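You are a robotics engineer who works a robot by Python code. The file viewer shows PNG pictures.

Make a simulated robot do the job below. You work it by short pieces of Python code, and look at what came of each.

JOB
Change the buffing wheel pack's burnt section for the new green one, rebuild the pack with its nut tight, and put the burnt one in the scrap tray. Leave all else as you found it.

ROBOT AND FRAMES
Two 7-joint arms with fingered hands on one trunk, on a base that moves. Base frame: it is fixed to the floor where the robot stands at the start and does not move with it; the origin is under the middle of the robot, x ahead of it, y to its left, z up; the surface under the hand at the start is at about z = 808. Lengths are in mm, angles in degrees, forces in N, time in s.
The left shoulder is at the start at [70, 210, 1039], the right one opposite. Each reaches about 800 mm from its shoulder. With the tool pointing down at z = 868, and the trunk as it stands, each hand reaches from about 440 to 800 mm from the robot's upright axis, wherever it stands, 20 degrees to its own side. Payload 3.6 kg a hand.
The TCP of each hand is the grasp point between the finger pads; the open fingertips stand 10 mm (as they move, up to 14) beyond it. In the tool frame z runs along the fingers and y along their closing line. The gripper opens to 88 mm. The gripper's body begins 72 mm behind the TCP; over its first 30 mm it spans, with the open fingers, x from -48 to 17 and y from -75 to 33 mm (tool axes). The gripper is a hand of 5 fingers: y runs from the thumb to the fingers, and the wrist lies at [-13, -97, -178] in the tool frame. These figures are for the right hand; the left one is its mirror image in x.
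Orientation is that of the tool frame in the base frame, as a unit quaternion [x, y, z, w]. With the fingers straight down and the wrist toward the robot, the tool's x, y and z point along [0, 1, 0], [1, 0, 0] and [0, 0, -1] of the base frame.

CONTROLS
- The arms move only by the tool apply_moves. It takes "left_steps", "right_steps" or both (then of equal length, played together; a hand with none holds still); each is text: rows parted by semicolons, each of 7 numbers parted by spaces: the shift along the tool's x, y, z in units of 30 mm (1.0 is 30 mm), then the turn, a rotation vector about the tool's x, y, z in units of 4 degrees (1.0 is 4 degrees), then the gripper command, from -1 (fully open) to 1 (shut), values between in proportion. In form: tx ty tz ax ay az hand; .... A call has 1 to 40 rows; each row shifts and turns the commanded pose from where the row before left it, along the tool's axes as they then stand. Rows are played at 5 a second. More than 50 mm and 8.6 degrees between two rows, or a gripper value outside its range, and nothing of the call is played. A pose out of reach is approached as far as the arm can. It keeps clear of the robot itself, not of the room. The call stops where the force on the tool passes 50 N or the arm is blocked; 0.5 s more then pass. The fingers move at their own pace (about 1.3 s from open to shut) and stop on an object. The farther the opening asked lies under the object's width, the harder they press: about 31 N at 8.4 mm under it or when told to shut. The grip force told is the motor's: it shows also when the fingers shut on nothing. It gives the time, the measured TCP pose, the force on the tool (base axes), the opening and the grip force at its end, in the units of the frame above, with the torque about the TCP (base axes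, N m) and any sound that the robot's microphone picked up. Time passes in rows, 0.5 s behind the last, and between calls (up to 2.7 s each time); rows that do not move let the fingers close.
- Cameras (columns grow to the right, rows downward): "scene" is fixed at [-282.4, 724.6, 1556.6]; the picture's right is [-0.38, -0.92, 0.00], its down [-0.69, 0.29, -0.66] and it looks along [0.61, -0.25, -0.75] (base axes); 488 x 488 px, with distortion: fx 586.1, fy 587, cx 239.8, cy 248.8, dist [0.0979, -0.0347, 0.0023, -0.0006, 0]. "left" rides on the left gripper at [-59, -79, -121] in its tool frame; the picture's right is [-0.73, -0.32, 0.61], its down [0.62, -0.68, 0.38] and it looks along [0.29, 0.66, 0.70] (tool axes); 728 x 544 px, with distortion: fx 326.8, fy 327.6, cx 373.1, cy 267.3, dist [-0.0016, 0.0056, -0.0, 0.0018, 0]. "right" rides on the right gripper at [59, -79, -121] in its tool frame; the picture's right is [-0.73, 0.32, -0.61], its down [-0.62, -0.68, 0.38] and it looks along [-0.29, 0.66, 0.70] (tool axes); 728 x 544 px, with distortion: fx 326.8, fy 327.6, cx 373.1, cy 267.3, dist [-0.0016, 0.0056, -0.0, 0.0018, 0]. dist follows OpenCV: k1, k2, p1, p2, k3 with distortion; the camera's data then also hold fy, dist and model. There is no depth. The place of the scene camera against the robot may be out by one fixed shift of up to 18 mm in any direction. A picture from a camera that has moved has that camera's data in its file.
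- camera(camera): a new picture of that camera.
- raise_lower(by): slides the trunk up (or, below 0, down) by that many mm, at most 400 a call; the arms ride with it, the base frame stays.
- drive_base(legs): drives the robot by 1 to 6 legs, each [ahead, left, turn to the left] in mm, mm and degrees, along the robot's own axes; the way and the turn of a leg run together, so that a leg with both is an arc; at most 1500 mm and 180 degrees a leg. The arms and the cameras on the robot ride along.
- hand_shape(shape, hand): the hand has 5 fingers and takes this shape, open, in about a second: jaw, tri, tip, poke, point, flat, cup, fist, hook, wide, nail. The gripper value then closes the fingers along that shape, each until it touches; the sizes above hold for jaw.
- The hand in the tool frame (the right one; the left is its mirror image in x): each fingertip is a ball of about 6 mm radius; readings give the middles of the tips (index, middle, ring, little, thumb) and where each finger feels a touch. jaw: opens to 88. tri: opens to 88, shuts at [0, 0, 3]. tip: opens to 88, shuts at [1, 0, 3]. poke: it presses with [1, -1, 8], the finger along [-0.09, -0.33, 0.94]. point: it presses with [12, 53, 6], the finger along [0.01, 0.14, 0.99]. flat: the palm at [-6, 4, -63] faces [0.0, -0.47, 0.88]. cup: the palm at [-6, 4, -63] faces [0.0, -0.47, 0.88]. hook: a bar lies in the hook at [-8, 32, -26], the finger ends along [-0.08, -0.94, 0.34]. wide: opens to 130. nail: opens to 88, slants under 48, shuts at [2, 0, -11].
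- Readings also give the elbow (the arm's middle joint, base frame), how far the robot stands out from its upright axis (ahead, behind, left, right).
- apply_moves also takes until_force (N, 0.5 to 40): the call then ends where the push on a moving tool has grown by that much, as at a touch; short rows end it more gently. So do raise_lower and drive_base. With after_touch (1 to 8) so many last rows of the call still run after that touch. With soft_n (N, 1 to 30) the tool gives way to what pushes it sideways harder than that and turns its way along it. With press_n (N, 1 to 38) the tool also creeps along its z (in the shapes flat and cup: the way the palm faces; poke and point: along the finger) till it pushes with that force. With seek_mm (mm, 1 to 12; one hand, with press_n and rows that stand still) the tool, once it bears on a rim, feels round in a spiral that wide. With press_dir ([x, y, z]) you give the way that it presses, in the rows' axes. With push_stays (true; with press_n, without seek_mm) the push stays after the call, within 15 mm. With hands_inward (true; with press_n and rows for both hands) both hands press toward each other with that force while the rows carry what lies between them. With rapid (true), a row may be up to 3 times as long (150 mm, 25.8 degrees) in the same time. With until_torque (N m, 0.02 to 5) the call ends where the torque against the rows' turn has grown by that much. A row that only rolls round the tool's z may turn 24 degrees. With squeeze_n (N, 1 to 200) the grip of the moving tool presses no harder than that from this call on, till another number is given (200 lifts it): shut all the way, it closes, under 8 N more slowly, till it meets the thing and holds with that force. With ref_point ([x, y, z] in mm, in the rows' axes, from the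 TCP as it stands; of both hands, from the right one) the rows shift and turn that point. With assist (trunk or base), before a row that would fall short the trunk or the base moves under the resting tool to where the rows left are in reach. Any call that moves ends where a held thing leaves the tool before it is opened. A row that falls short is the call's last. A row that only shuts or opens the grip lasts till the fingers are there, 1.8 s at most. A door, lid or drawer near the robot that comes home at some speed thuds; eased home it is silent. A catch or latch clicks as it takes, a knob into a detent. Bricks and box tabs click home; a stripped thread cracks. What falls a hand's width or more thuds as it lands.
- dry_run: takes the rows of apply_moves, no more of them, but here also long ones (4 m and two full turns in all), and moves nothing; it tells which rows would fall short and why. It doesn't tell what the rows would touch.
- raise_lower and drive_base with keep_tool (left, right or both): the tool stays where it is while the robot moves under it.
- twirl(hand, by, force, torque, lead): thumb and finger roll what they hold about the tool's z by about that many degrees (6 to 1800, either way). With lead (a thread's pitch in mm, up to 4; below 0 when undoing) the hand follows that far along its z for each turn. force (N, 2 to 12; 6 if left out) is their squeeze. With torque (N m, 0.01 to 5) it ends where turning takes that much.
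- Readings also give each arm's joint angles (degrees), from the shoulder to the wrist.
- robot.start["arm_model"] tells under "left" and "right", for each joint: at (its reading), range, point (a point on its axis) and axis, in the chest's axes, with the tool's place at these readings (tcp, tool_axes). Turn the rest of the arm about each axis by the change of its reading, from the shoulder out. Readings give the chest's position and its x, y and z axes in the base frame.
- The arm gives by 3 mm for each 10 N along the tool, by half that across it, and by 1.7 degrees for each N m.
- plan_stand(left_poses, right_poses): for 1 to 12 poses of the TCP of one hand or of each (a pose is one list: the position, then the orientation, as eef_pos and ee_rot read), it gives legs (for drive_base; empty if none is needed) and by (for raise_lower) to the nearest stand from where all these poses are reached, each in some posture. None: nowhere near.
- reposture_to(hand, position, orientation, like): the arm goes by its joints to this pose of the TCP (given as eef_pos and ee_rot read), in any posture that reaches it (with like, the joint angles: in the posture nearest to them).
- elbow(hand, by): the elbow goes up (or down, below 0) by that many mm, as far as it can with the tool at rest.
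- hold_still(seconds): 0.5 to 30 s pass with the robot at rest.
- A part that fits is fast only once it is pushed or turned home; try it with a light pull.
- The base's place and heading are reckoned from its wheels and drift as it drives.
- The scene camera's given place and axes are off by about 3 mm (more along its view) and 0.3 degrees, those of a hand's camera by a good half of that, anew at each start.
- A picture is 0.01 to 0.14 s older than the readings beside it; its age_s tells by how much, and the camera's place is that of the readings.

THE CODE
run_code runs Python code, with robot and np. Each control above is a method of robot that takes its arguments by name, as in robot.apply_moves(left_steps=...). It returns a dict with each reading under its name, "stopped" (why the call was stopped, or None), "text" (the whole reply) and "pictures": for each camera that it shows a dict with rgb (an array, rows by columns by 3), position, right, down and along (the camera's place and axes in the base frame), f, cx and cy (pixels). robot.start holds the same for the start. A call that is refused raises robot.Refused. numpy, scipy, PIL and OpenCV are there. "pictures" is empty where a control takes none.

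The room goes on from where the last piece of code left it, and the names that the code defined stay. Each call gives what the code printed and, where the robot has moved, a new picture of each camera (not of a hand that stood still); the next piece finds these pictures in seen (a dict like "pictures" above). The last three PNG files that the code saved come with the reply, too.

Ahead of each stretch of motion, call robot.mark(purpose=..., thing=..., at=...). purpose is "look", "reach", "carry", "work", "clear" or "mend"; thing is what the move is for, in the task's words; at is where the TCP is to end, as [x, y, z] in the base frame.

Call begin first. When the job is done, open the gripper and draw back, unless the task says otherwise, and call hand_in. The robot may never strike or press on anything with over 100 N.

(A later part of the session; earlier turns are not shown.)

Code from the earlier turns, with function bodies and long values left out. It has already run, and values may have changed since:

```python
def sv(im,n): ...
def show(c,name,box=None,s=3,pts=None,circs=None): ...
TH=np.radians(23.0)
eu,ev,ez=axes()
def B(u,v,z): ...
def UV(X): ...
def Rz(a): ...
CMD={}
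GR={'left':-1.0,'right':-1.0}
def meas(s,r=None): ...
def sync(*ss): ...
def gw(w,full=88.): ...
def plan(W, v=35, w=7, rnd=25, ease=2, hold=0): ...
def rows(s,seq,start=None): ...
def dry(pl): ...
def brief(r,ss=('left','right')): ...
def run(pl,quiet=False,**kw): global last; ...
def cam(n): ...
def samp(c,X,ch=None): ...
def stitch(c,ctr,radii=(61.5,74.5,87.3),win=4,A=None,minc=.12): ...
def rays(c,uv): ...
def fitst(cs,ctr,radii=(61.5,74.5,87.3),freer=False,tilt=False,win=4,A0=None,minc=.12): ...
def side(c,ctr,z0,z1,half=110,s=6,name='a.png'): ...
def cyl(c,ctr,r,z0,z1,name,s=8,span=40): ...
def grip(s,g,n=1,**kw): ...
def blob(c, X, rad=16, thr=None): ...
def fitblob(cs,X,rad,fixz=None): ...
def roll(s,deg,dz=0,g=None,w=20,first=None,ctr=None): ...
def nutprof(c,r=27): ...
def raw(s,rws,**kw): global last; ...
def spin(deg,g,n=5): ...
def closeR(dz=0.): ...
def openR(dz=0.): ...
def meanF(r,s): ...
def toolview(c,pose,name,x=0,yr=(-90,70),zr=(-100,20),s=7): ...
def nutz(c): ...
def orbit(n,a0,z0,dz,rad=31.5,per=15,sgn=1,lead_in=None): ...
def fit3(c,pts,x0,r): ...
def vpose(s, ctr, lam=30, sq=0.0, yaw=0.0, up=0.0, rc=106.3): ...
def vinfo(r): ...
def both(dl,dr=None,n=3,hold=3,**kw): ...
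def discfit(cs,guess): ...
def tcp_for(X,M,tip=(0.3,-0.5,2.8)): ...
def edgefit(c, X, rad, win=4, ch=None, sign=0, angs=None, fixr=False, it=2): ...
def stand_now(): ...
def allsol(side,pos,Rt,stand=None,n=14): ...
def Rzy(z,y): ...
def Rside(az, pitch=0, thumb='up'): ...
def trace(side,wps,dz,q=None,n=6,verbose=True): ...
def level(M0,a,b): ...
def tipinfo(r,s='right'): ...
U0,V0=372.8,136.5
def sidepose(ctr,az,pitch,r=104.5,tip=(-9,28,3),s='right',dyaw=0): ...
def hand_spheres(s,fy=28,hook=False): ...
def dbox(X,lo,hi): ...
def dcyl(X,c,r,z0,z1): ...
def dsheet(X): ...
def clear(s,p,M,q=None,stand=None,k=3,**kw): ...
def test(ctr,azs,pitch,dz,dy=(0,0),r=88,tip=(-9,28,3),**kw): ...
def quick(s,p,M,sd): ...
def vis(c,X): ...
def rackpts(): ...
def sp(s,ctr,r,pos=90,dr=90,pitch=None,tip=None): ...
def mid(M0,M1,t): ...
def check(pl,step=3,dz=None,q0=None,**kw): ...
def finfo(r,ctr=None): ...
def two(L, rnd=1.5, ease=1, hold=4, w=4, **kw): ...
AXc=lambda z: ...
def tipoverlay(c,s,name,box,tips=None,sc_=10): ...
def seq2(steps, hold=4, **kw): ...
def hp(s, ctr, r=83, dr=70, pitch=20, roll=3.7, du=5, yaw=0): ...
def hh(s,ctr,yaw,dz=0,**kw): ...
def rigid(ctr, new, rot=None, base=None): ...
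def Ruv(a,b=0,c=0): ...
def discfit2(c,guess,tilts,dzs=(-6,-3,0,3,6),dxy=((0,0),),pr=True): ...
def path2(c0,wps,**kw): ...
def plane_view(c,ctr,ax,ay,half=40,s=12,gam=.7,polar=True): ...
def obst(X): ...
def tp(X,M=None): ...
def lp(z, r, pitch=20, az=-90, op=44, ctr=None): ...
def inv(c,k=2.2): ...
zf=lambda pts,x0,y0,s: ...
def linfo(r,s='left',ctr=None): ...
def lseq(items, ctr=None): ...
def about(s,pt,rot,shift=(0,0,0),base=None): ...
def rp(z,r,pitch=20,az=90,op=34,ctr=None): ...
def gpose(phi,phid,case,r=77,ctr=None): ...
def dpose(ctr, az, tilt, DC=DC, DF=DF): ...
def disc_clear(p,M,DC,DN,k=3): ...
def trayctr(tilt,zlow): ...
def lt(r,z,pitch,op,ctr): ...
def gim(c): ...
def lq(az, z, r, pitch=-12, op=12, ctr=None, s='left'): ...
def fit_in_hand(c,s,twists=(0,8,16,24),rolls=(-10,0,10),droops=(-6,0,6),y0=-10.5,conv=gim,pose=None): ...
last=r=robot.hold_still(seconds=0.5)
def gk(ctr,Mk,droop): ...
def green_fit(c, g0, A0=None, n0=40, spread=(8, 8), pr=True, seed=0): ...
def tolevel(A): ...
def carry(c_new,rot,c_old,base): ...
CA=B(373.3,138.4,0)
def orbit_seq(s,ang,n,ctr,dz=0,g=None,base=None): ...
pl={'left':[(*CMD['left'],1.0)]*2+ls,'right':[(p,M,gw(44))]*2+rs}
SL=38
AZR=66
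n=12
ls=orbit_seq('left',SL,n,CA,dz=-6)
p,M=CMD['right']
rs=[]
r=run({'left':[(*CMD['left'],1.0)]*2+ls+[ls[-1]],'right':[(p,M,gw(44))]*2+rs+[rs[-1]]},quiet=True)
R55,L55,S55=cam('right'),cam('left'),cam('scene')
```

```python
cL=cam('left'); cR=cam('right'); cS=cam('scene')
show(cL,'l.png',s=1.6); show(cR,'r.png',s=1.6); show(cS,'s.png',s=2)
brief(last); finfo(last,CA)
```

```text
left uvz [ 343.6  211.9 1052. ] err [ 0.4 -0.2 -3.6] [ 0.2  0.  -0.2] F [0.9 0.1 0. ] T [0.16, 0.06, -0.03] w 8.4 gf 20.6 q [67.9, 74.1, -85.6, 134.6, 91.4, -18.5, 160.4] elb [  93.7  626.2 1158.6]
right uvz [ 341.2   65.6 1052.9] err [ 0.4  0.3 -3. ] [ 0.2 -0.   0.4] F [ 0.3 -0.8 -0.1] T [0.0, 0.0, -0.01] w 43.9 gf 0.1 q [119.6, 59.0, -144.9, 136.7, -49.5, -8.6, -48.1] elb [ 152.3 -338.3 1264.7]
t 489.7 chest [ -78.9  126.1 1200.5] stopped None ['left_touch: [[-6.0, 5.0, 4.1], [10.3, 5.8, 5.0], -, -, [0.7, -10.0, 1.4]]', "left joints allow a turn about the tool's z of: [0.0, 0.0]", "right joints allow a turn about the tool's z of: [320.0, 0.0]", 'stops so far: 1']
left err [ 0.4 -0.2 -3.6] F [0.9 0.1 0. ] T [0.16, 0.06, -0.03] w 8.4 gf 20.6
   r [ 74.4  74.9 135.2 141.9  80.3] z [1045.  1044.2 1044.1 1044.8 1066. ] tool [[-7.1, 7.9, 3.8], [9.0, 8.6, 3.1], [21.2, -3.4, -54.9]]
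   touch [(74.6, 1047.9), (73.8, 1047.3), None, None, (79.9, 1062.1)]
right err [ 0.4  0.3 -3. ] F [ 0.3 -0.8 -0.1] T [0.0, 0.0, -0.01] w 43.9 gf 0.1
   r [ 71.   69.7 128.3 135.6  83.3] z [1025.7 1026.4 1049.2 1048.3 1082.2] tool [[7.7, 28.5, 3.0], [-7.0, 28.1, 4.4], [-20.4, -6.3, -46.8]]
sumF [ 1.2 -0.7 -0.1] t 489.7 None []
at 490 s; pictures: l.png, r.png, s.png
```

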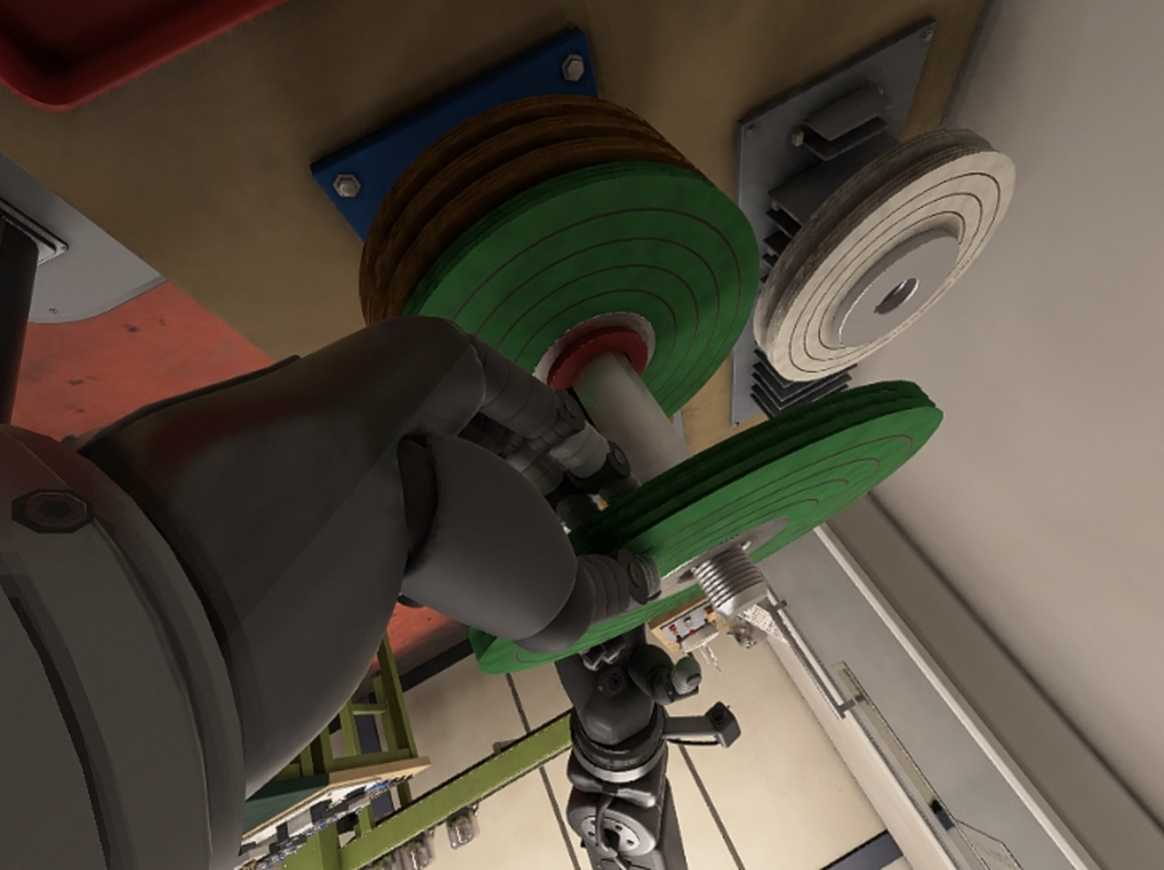

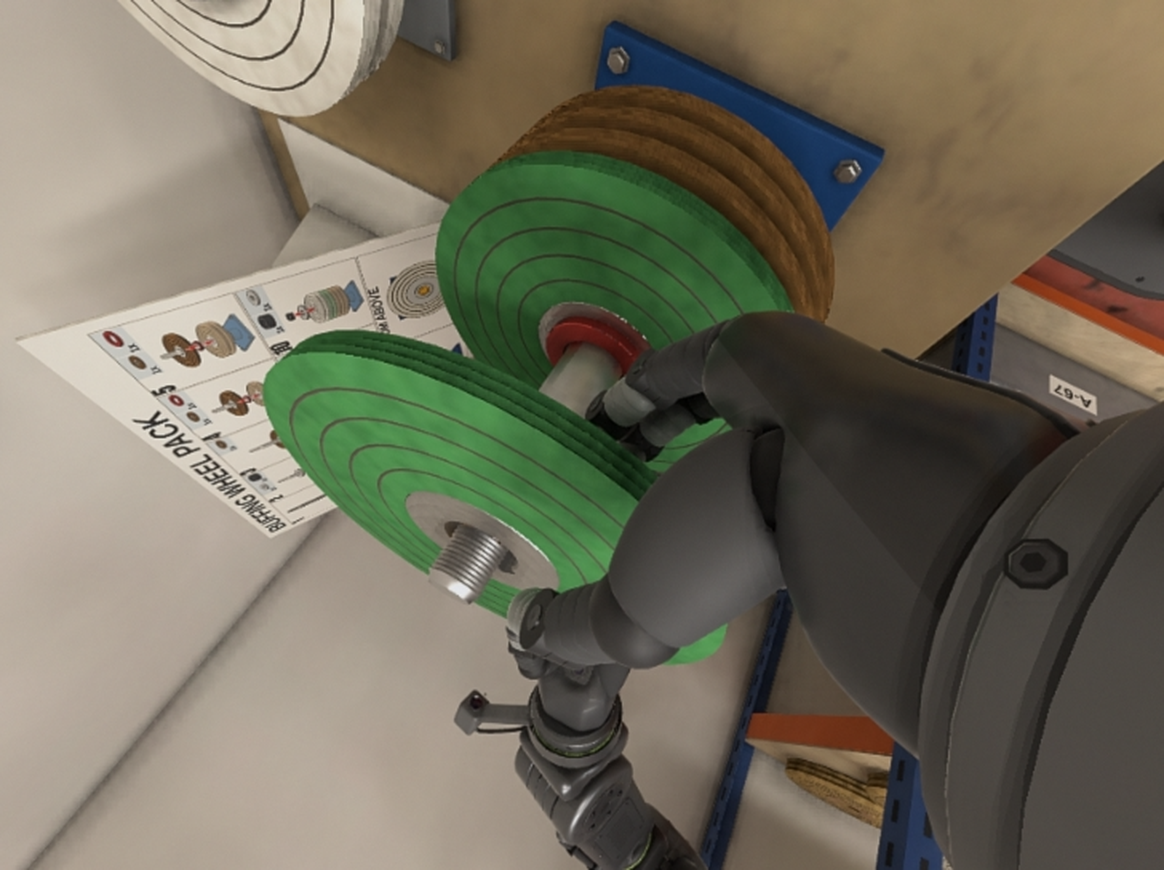

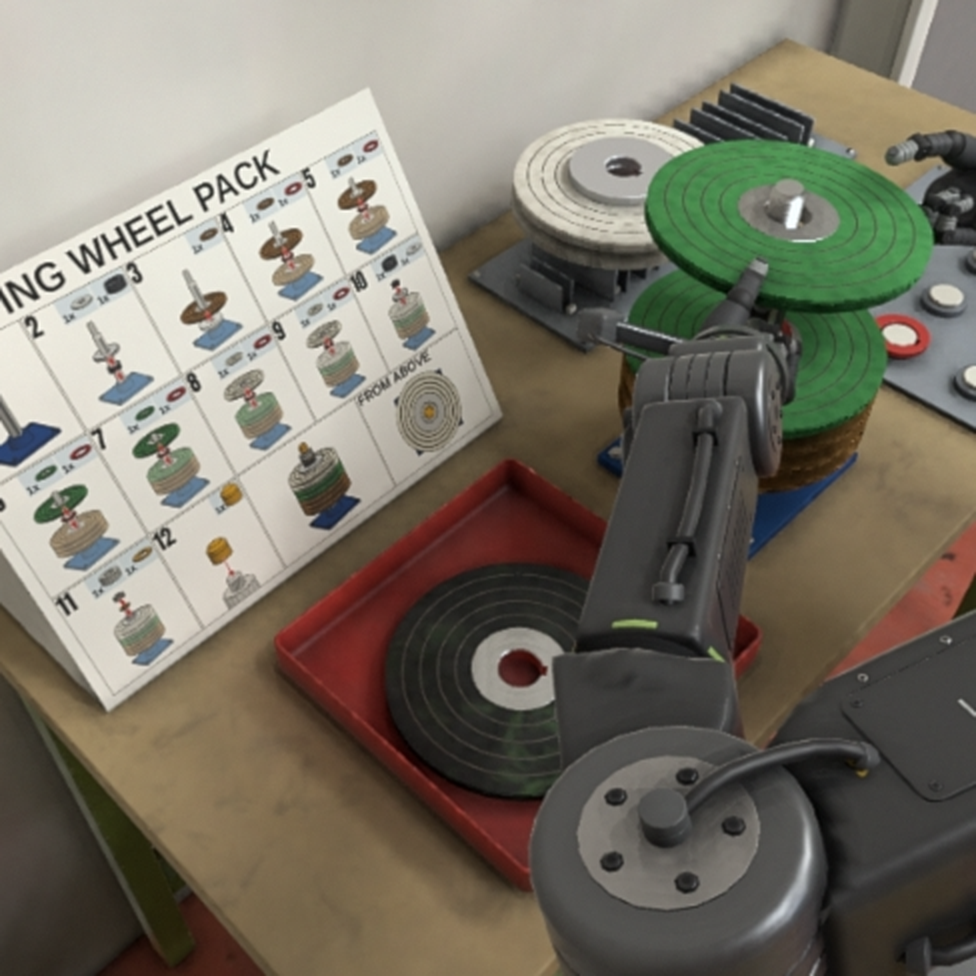

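```python
for nm,c in (('R',cR),('S',cS),('L',cL)):
    try:
        print(nm); X,A=green_fit(c,B(373,137,1061),n0=30,spread=(6,8))
        globals()['fit'+nm]=(X,A)
    except Exception as e: print(e)
show(cR,'r.png',box=(230,280,370,400),s=8)
show(cS,'s.png',box=(360,80,430,130),s=14)
show(cL,'l.png',box=(400,310,510,400),s=10)
```

```text
R
ctr [ 373.4  134.6 1056.9] tilt [-1.5 -4.3] 0.08 [99]
S
ctr [ 373.5  133.5 1055.5] tilt [-1.  -4.6] 0.15 [35]
L
ctr [ 390.8   12.9 1024.6] tilt [15.8 -5.2] 0.03 [7]
at 490 s; pictures: r.png, s.png, l.png
```

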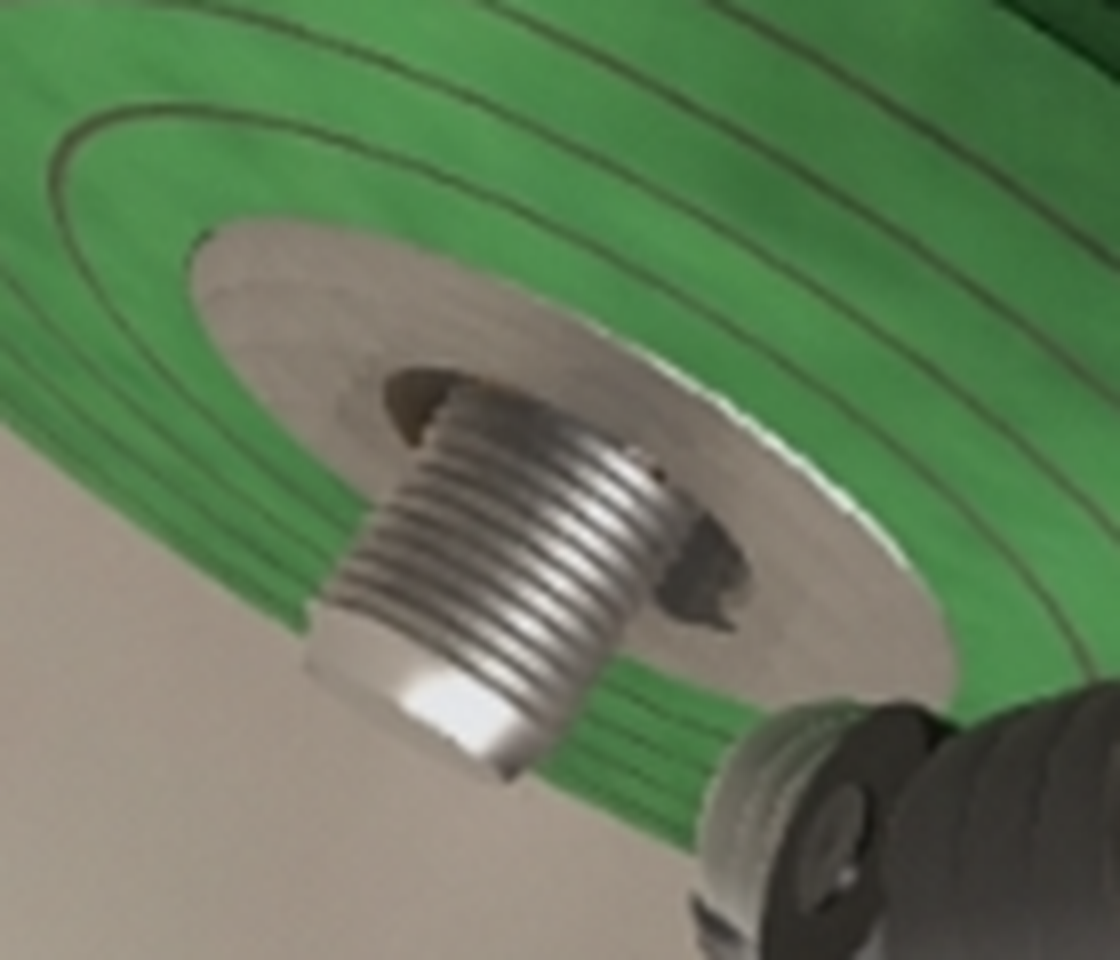

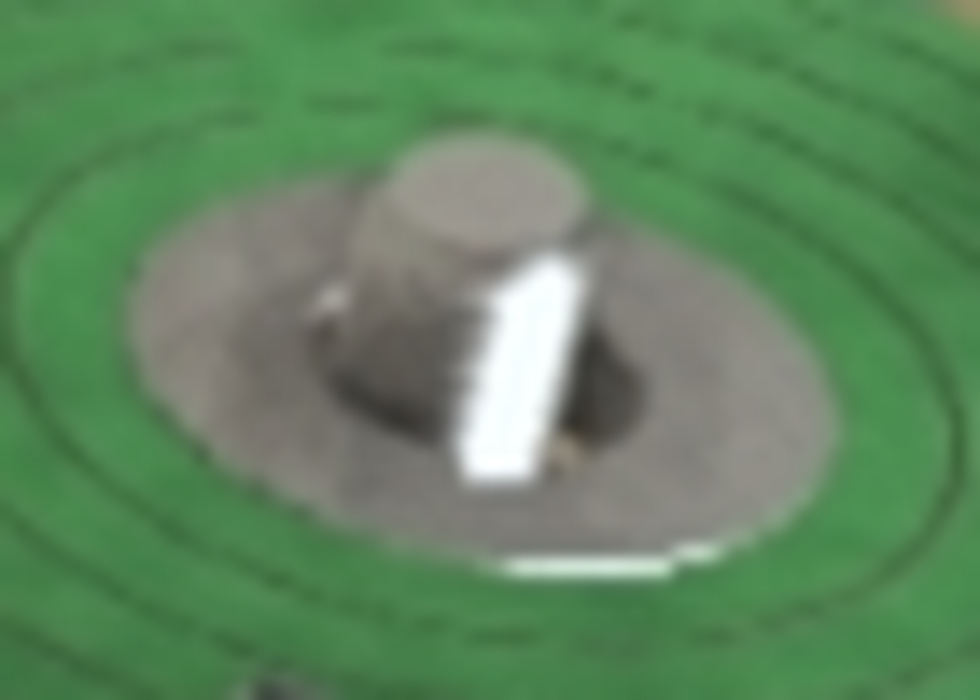

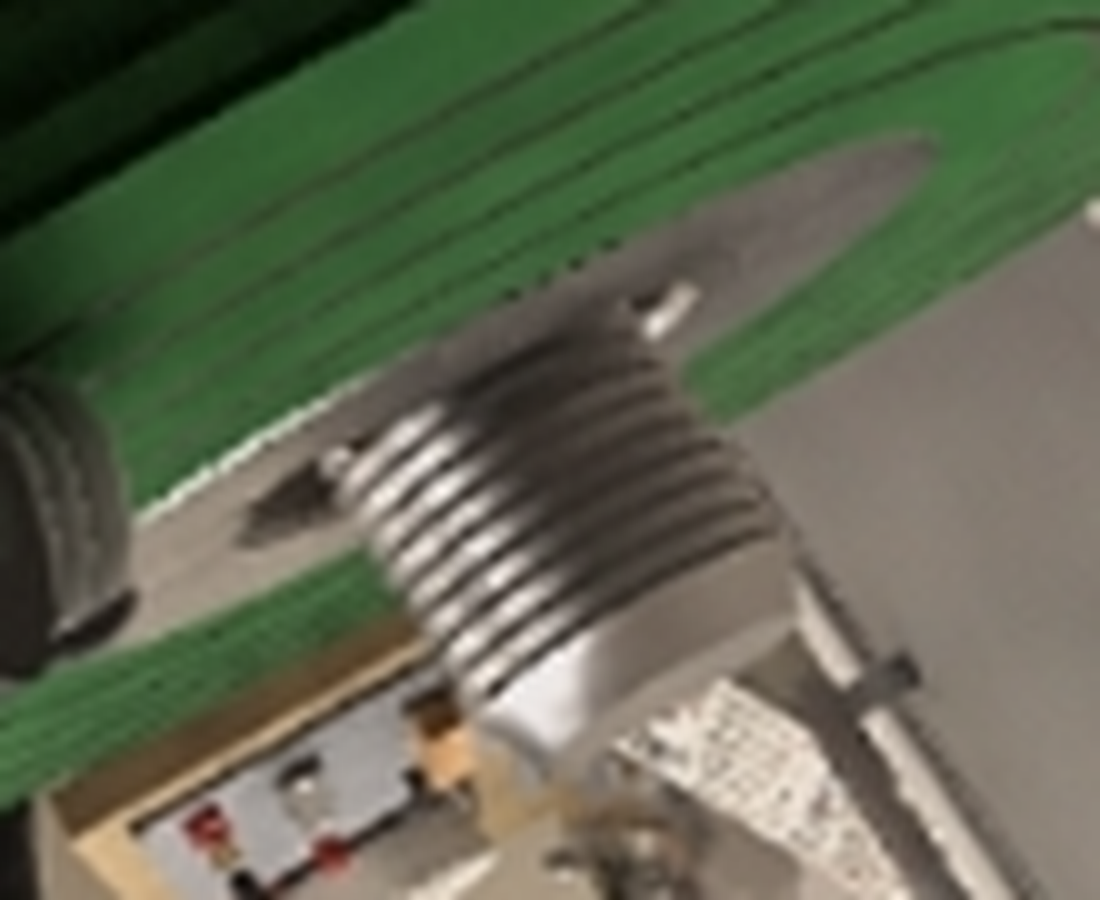

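```python
robot.mark(purpose='work',thing='new green section',at=CMD['right'][0].round().tolist())
p,M=CMD['right']
pl={'right':[(p+B(0,0,.5),M,gw(26)),(p+B(0,0,1),M,gw(14)),(p+B(0,0,1),M,1.),(p+B(0,0,1),M,1.),(p+B(0,0,1),M,1.),(p+B(0,0,1),M,1.),(p+B(0,0,1),M,1.)]}
r=run(pl,squeeze_n=20); finfo(r,CA)
cR=cam('right'); X,A=green_fit(cR,B(373,136,1059),n0=20,spread=(5,5))
```

```text
right uvz [ 340.6   65.8 1055. ] err [-0.2  0.5 -1.9] [-0.1  0.   0.1] F [-0.2 -0.1  0. ] T [-0.08, 0.02, -0.02] w 15.5 gf 20.7 q [120.1, 58.9, -145.1, 136.7, -49.3, -8.5, -48.1] elb [ 151.2 -337.2 1264.1]
t 492.2 chest [ -79.   126.1 1200.5] stopped None ['left_mean force: [-0.02, 0.1, 0.07]', 'left_touch: [[-5.4, 4.8, 3.3], [6.2, 5.0, 3.9], -, -, [-0.7, -10.6, 2.0]]', 'right_mean force: [-0.12, -0.36, -0.21]', 'right_touch: [[7.8, 8.5, 2.6], [-7.1, 9.5, 4.4], -, -, [1.4, -6.3, 0.3]]', "right joints allow a turn about the tool's z of: [300.0, 0.0]", 'stops so far: 1']
left err [ 0.2 -0.3 -3.4] F [0.  0.1 0.1] T [-0.01, 0.06, 0.03] w 7.4 gf 20.0
   r [ 74.4  74.6 135.3 142.   79.5] z [1046.3 1045.7 1044.2 1044.9 1065.5] tool [[-5.5, 6.8, 3.8], [7.2, 7.4, 3.5], [21.2, -3.4, -54.9]]
   touch [(75.3, 1048.2), (74.6, 1048.1), None, None, (79.5, 1063.0)]
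right err [-0.2  0.5 -1.9] F [-0.3 -0.3 -0.2] T [-0.08, 0.02, -0.02] w 15.5 gf 20.7
   r [ 75.7  74.5 135.2 141.3  80.5] z [1043.6 1044.7 1048.7 1047.7 1065.1] tool [[7.0, 12.0, 1.7], [-7.3, 11.2, 3.2], [-20.4, -5.0, -54.1]]
   touch [(75.6, 1047.2), (73.7, 1046.6), None, None, (80.6, 1061.2)]
sumF [-0.2 -0.2 -0.1] t 492.2 None []
ctr [ 372.5  135.  1061.7] tilt [-0.7 -0.8] 0.08 [114]
at 492 s; pictures: scene, right
```

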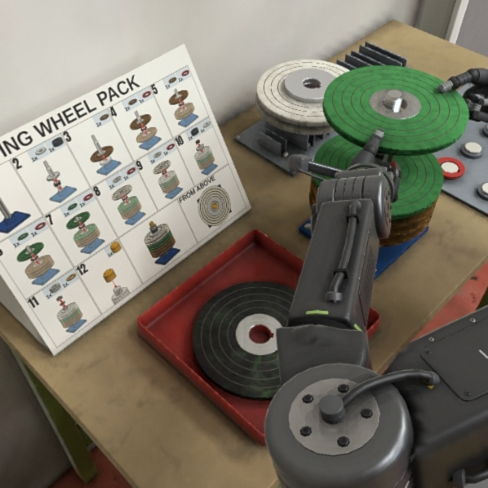

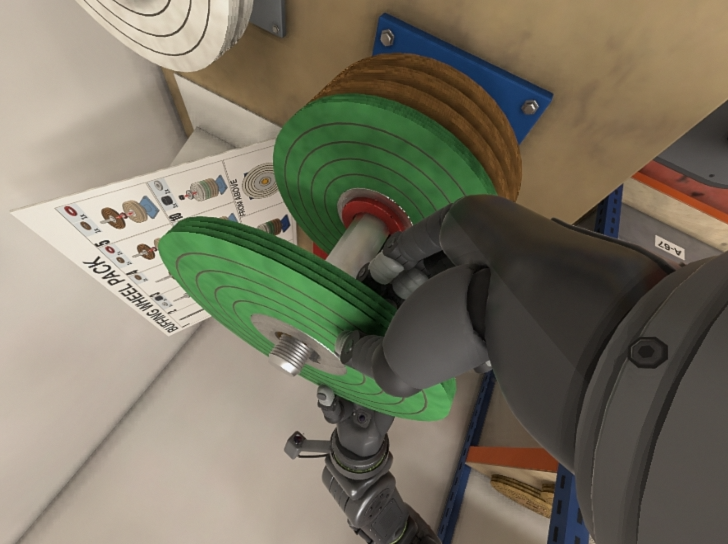

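```python
sync('left')
DC=B(372.5,135.5,0)
Xk=X+A[:,2]*1.5
sv(plane_view(cR,Xk,A@(-ev),A@eu),'k.png')
pL,ML=CMD['left']
SUP=lp(1023,87,20,-75,44,ctr=CA)
print(UV(SUP[0]))
# left: open (3 rows), then swing to the support pose
pl1=plan({'left':[(*SUP,gw(44))]},v=12,w=4)['left']
orb=orbit_seq('right',42,12,DC)
orb=[(p+B(.3,1.2,0)*(i+1)/12,M,g) for i,(p,M,g) in enumerate(orb)]
Ls=[(pL,ML,gw(44))]*3+pl1; Rs=[(*CMD['right'],1.)]*3+orb
n=max(len(Ls),len(Rs)); Ls+=[Ls[-1]]*(n-len(Ls)); Rs+=[Rs[-1]]*(n-len(Rs))
pl={'left':Ls,'right':Rs}
dry(pl); qs=check(pl,step=3)
# and the way down afterwards
print('down')
trace('left',[lp(z,87,20,-75,44,ctr=CA) for z in (1044,1020,1000,975,950)],stand_now()[2],q=qs['left']);
trace('right',[(Rs[-1][0]+B(0,0,dz),Rs[-1][1]) for dz in (-20,-40,-60)],stand_now()[2],q=qs['right']);
```

```text
[ 352.5  215.9 1050.3]
{'left': 15, 'right': 15} every row is in reach
left fingertips at the last pose, as now bent (base frame): [[244.0, 340.0, 1044.0], [233.0, 332.0, 1044.0], [191.0, 363.0, 1075.0], [181.0, 359.0, 1078.0], [243.0, 331.0, 1064.0]]
right fingertips at the last pose, as now bent (base frame): [[343.0, 222.0, 1044.0], [331.0, 212.0, 1044.0], [360.0, 160.0, 1049.0], [355.0, 149.0, 1048.0], [342.0, 214.0, 1065.0]]
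l [ 343  212 1052] (9, [102, 72, -124, 134, 105, -7, 151]) [('pack', 'mid', 53), ('spindle', 'thumb', 61), ('tray', 'knuckle', 177)]
l [ 345  213 1052] (10, [104, 71, -121, 134, 98, -17, 160]) [('pack', 'mid', 56), ('spindle', 'thumb', 58), ('tray', 'mid', 181)]
l [ 348  214 1051] (9, [114, 66, -126, 132, 102, -27, 163]) [('spindle', 'thumb', 53), ('pack', 'mid', 62), ('tray', 'mid', 184)]
l [ 352  215 1051] (8, [121, 59, -128, 129, 106, -37, 163]) [('spindle', 'thumb', 48), ('pack', 'mid', 70), ('tray', 'mid', 189)]
l [ 353  216 1050] (8, [122, 57, -128, 128, 108, -40, 163]) [('spindle', 'thumb', 47), ('pack', 'mid', 72), ('tray', 'mid', 190)]
l [ 353  216 1050] (8, [122, 57, -128, 128, 108, -40, 163]) [('spindle', 'thumb', 47), ('pack', 'mid', 72), ('tray', 'mid', 190)]
r [ 341   65 1057] (7, [102, 66, -124, 137, 39, -8, -141]) [('pack', 'mid', 58), ('spindle', 'thumb', 59), ('stack', 'mid', 191)]
r [ 351   62 1057] (11, [66, 68, -81, 129, -73, 24, -36]) [('pack', 'mid', 58), ('spindle', 'thumb', 58), ('stack', 'mid', 178)]
r [ 368   59 1057] (21, [77, 63, -91, 115, -42, 36, -69]) [('pack', 'mid', 58), ('spindle', 'thumb', 58), ('stack', 'mid', 160)]
r [ 385   60 1057] (30, [89, 54, -104, 100, -24, 51, -88]) [('spindle', 'thumb', 58), ('pack', 'mid', 58), ('stack', 'knuckle', 139)]
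r [ 396   63 1057] (20, [93, 47, -111, 90, -17, 61, -98]) [('spindle', 'thumb', 57), ('pack', 'mid', 58), ('stack', 'knuckle', 125)]
r [ 396   63 1057] (20, [93, 47, -111, 90, -17, 61, -98]) [('spindle', 'thumb', 57), ('pack', 'mid', 58), ('stack', 'knuckle', 125)]
down
    (9, [126, 57, -128, 127, 112, -42, 162], [151, 579, 1299], [306, 342, 1223])
    (8, [122, 57, -128, 128, 107, -40, 163], [157, 579, 1287], [306, 342, 1199])
    (7, [118, 57, -128, 127, 103, -38, 164], [163, 579, 1275], [306, 342, 1179])
    (5, [112, 57, -126, 127, 98, -37, 166], [168, 579, 1256], [306, 342, 1154])
    (4, [62, 61, -73, 126, 83, -60, 166], [148, 589, 1128], [306, 342, 1129])
    (20, [91, 46, -111, 89, -17, 60, -100], [222, -287, 1194], [444, -125, 1095])
    (20, [89, 45, -111, 87, -17, 60, -102], [224, -284, 1184], [444, -125, 1075])
    (21, [86, 44, -111, 85, -17, 60, -104], [226, -280, 1174], [444, -125, 1055])
at 492 s; pictures: scene, k.png
```

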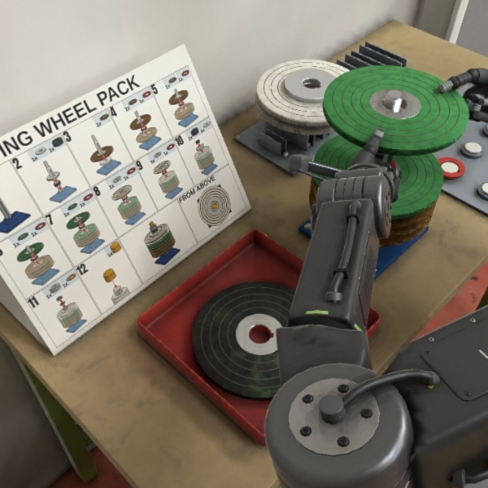

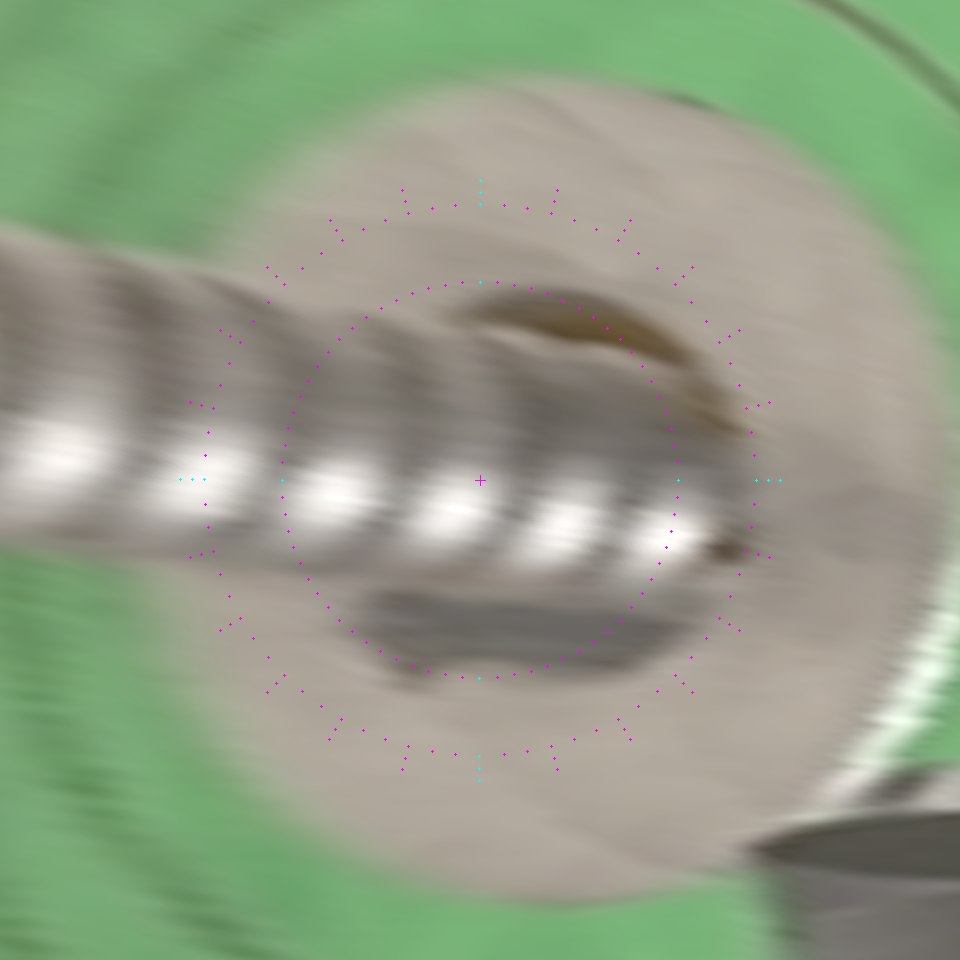

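```python
SUP=lp(1023,87,20,-82,44,ctr=CA)
pl1=plan({'left':[(*SUP,gw(44))]},v=12,w=4)['left']
orb=orbit_seq('right',43,14,DC)
orb=[(p+B(.3,1.2,0)*(i+1)/14,M,g) for i,(p,M,g) in enumerate(orb)]
Ls=[(pL,ML,gw(44))]*3+pl1; Rs=[(*CMD['right'],1.)]*3+orb
n=max(len(Ls),len(Rs))+1; Ls+=[Ls[-1]]*(n-len(Ls)); Rs+=[Rs[-1]]*(n-len(Rs))
pl={'left':Ls,'right':Rs}
d=dry(pl)
if 'every row is in reach' in d['text']:
    robot.mark(purpose='work',thing='new green section',at=Rs[-1][0].round().tolist())
    r=run(pl); finfo(r,CA)
    cL=cam('left'); cR=cam('right')
    for c in (cL,cR): 
        try: print(green_fit(c,B(373,137,1057),n0=25,spread=(6,8))[0])
        except Exception as e: print(e)
```

```text
{'left': 18, 'right': 18} every row is in reach
left fingertips at the last pose, as now bent (base frame): [[252.0, 345.0, 1044.0], [241.0, 338.0, 1044.0], [203.0, 374.0, 1075.0], [192.0, 372.0, 1078.0], [250.0, 337.0, 1064.0]]
right fingertips at the last pose, as now bent (base frame): [[343.0, 223.0, 1045.0], [332.0, 213.0, 1045.0], [362.0, 161.0, 1050.0], [358.0, 150.0, 1048.0], [343.0, 215.0, 1066.0]]
left uvz [ 362.3  217.6 1052. ] err [ 0.2 -0.2  1.7] [-0.2  0.1  0.2] F [-0.5  0.9 -0.5] T [0.01, 0.01, -0.03] w 44.4 gf 0.1 q [84.6, 60.7, -83.3, 122.6, 101.1, -62.1, 157.1] elb [ 161.4  594.5 1191. ]
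right uvz [ 398.1   62.9 1055. ] err [ 0.7 -0.8 -1.9] [-0.2 -0.2  0.1] F [-0.8 -0.2  1.2] T [-0.18, -0.06, 0.02] w 14.3 gf 20.1 q [81.7, 48.3, -93.8, 89.3, -28.8, 65.0, -89.9] elb [ 211.7 -291.9 1166.7]
t 497.4 chest [ -77.8  126.4 1204. ] stopped None ['right_touch: [[7.7, 8.9, 3.3], [-7.5, 9.1, 5.6], -, -, [0.8, -7.0, 0.0]]', "left joints allow a turn about the tool's z of: [120.0, -70.0]", "right joints allow a turn about the tool's z of: [20.0, -100.0]", 'stops so far: 1']
left err [ 0.2 -0.2  1.7] F [-0.5  0.9 -0.5] T [0.01, 0.01, -0.03] w 44.4 gf 0.1
   r [ 86.6  86.9 123.4 130.6  68.2] z [1024.5 1024.1 1073.1 1075.2 1078.5] tool [[-6.4, 28.0, 3.3], [7.6, 28.5, 3.2], [20.9, -5.7, -46.4]]
right err [ 0.7 -0.8 -1.9] F [-0.8 -0.2  1.2] T [-0.18, -0.06, 0.02] w 14.3 gf 20.1
   r [ 73.9  76.3 136.1 141.3  80.3] z [1043.5 1045.4 1047.4 1047.9 1065.1] tool [[5.9, 12.4, 3.2], [-9.0, 10.2, 1.8], [-20.2, -3.7, -55.4]]
   touch [(74.7, 1047.0), (72.6, 1047.2), None, None, (80.9, 1061.9)]
sumF [-1.3  0.7  0.7] t 497.4 None []
ctr [ 375.9  137.1 1058. ] tilt [1.9 3.9] 0.08 [232]
[ 292.4  273.1 1058. ]
ctr [ 375.   137.4 1055.1] tilt [1.8 4.1] 0.1 [109]
[ 291.5  273.  1055.1]
at 497 s; pictures: scene, right, left
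```

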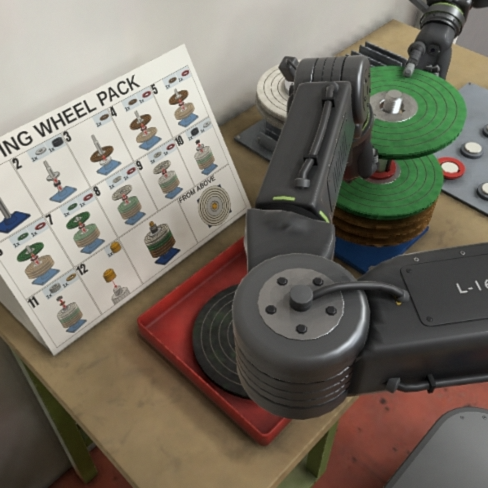

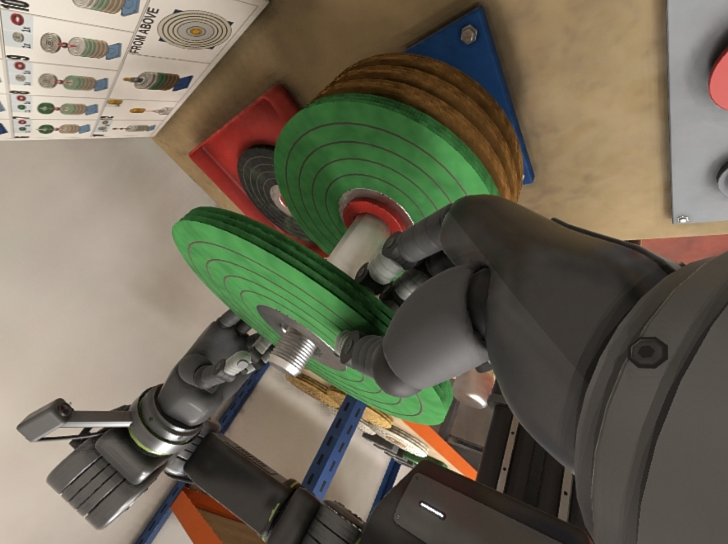

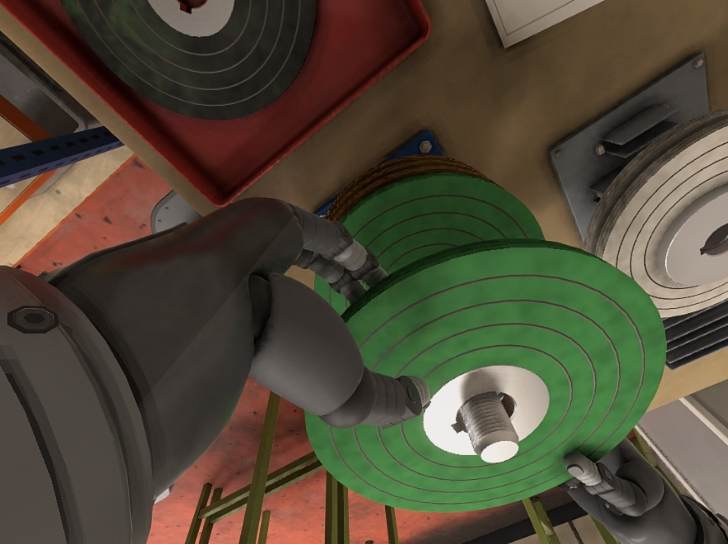

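```python
X,A=green_fit(cL,B(375.9,137.1,1058),A0=Ruv(-3.9,1.9),n0=6,spread=(1,1))
n_=A[:,2]; ax=np.cross(eu,n_); ax/=np.linalg.norm(ax); ay=np.cross(n_,ax)
print(UV(ax),UV(ay))
for k,h in enumerate((0.5,1.5)):
    sv(plane_view(cL,X+n_*h,ax,ay),f'k{k}.png')
show(cL,'l.png',box=(415,355,560,475),s=8,circs=[(CA[0],CA[1],1079,9.5)])
```

```text
ctr [ 375.9  137.1 1058. ] tilt [1.9 3.9] 0.08 [232]
[-0.  -1.   0.1] [ 1. -0. -0.]
at 497 s; pictures: k0.png, k1.png, l.png
```

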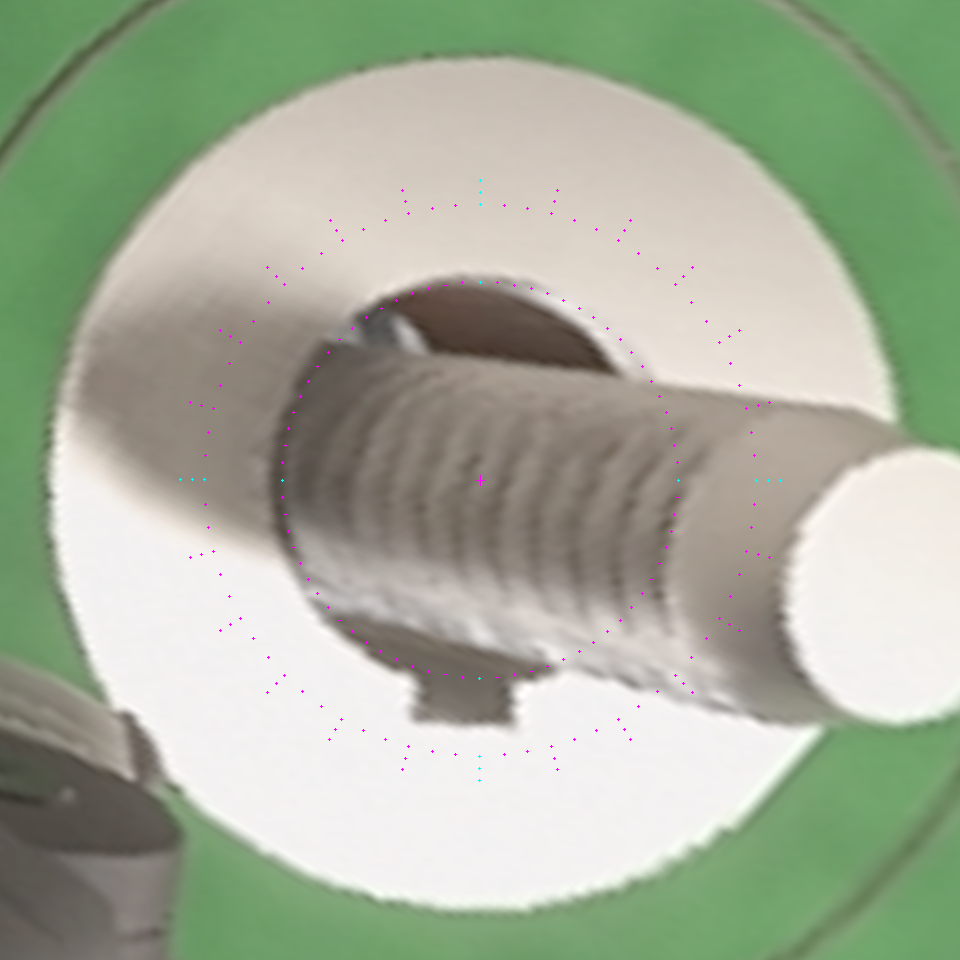

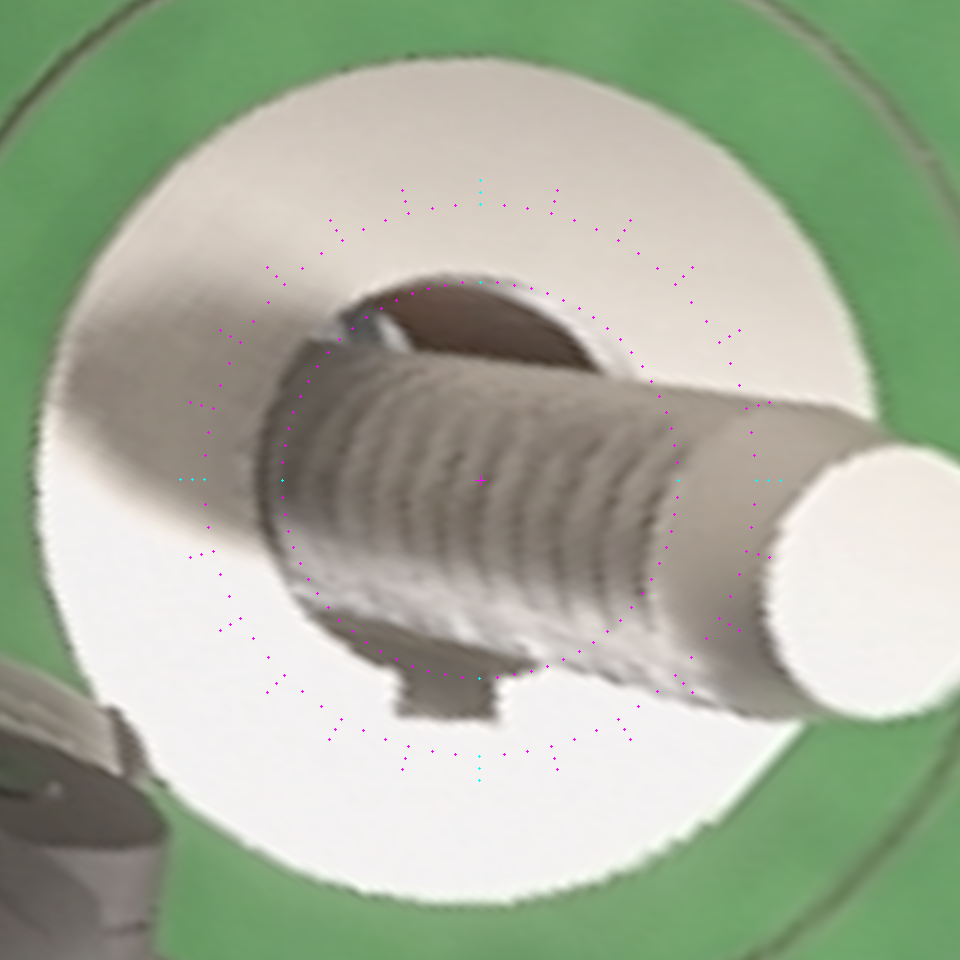

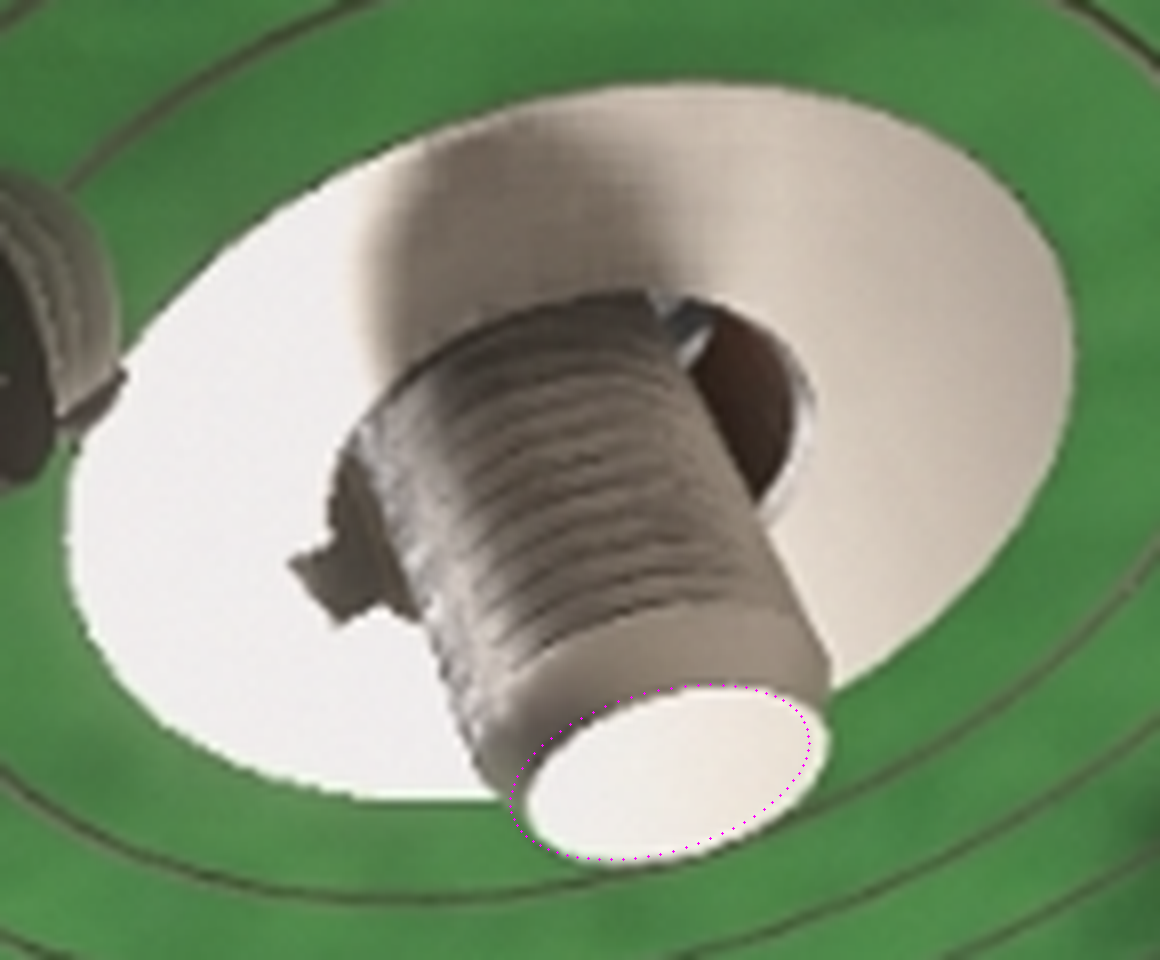

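```python
p,M=CMD['right']; DC=B(375.5,136.8,0)
p1=DC+Rz(3)@(p-DC)+B(-1.8,1.4,-6); M1=Rz(3)@M
p2=p1+B(0,0,-13)
robot.mark(purpose='carry',thing='new green section',at=p2.round().tolist())
pl=plan({'right':[(p1,M1,1.,4),(p2,M1,1.,5)]},w=1.5,rnd=3,ease=1,hold=3)
r=run(pl); finfo(r,CA)
cL=cam('left'); X,A=green_fit(cL,B(374,138,1042),n0=15,spread=(4,4))
n_=A[:,2]; ax=np.cross(eu,n_); ax/=np.linalg.norm(ax); ay=np.cross(n_,ax)
sv(plane_view(cL,X+n_*.3,ax,ay),'k0.png')
```

```text
right uvz [ 400.5   66.7 1036.5] err [ 1.1  0.3 -1.4] [-0.2 -0.1  0. ] F [ 0.4 -0.9 -0.1] T [-0.07, -0.04, -0.01] w 14.3 gf 19.5 q [79.6, 45.2, -93.7, 84.4, -29.2, 68.5, -93.3] elb [ 220.7 -278.9 1157. ]
t 499.3 chest [ -77.9  126.5 1204. ] stopped None ['left_mean force: [-0.22, 0.48, -1.01]', 'left_touch: [[-8.1, 24.2, 1.1], -, -, -, -]', 'right_mean force: [0.11, -0.1, 0.1]', 'right_touch: [[6.6, 9.5, 2.7], [-10.0, 7.9, 3.3], -, -, [1.3, -6.6, 0.4]]', "right joints allow a turn about the tool's z of: [20.0, -100.0]", 'stops so far: 1']
left err [ 0.2 -0.1  1.5] F [-0.   0.5 -1. ] T [0.01, -0.01, 0.02] w 44.4 gf 0.0
   r [ 87.5  87.  123.5 130.7  68.4] z [1025.  1023.9 1072.9 1075.  1078.3] tool [[-7.7, 27.6, 2.5], [7.6, 28.5, 3.2], [20.9, -5.7, -46.4]]
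   touch [(87.7, 1028.6), None, None, None, None]
right err [ 1.1  0.3 -1.4] F [ 0.1 -0.1  0.1] T [-0.07, -0.04, -0.01] w 14.3 gf 19.5
   r [ 71.1  73.6 133.5 138.8  77.5] z [1025.  1026.9 1028.8 1029.4 1046.6] tool [[5.9, 12.4, 3.2], [-9.0, 10.2, 1.8], [-20.2, -3.7, -55.4]]
   touch [(72.2, 1027.8), (72.8, 1029.4), None, None, (77.6, 1043.0)]
sumF [ 0.   0.4 -0.9] t 499.3 None []
ctr [ 375.1  137.4 1044.7] tilt [2.9 0.1] 0.08 [209]
at 499 s; pictures: scene, right, k0.png
```

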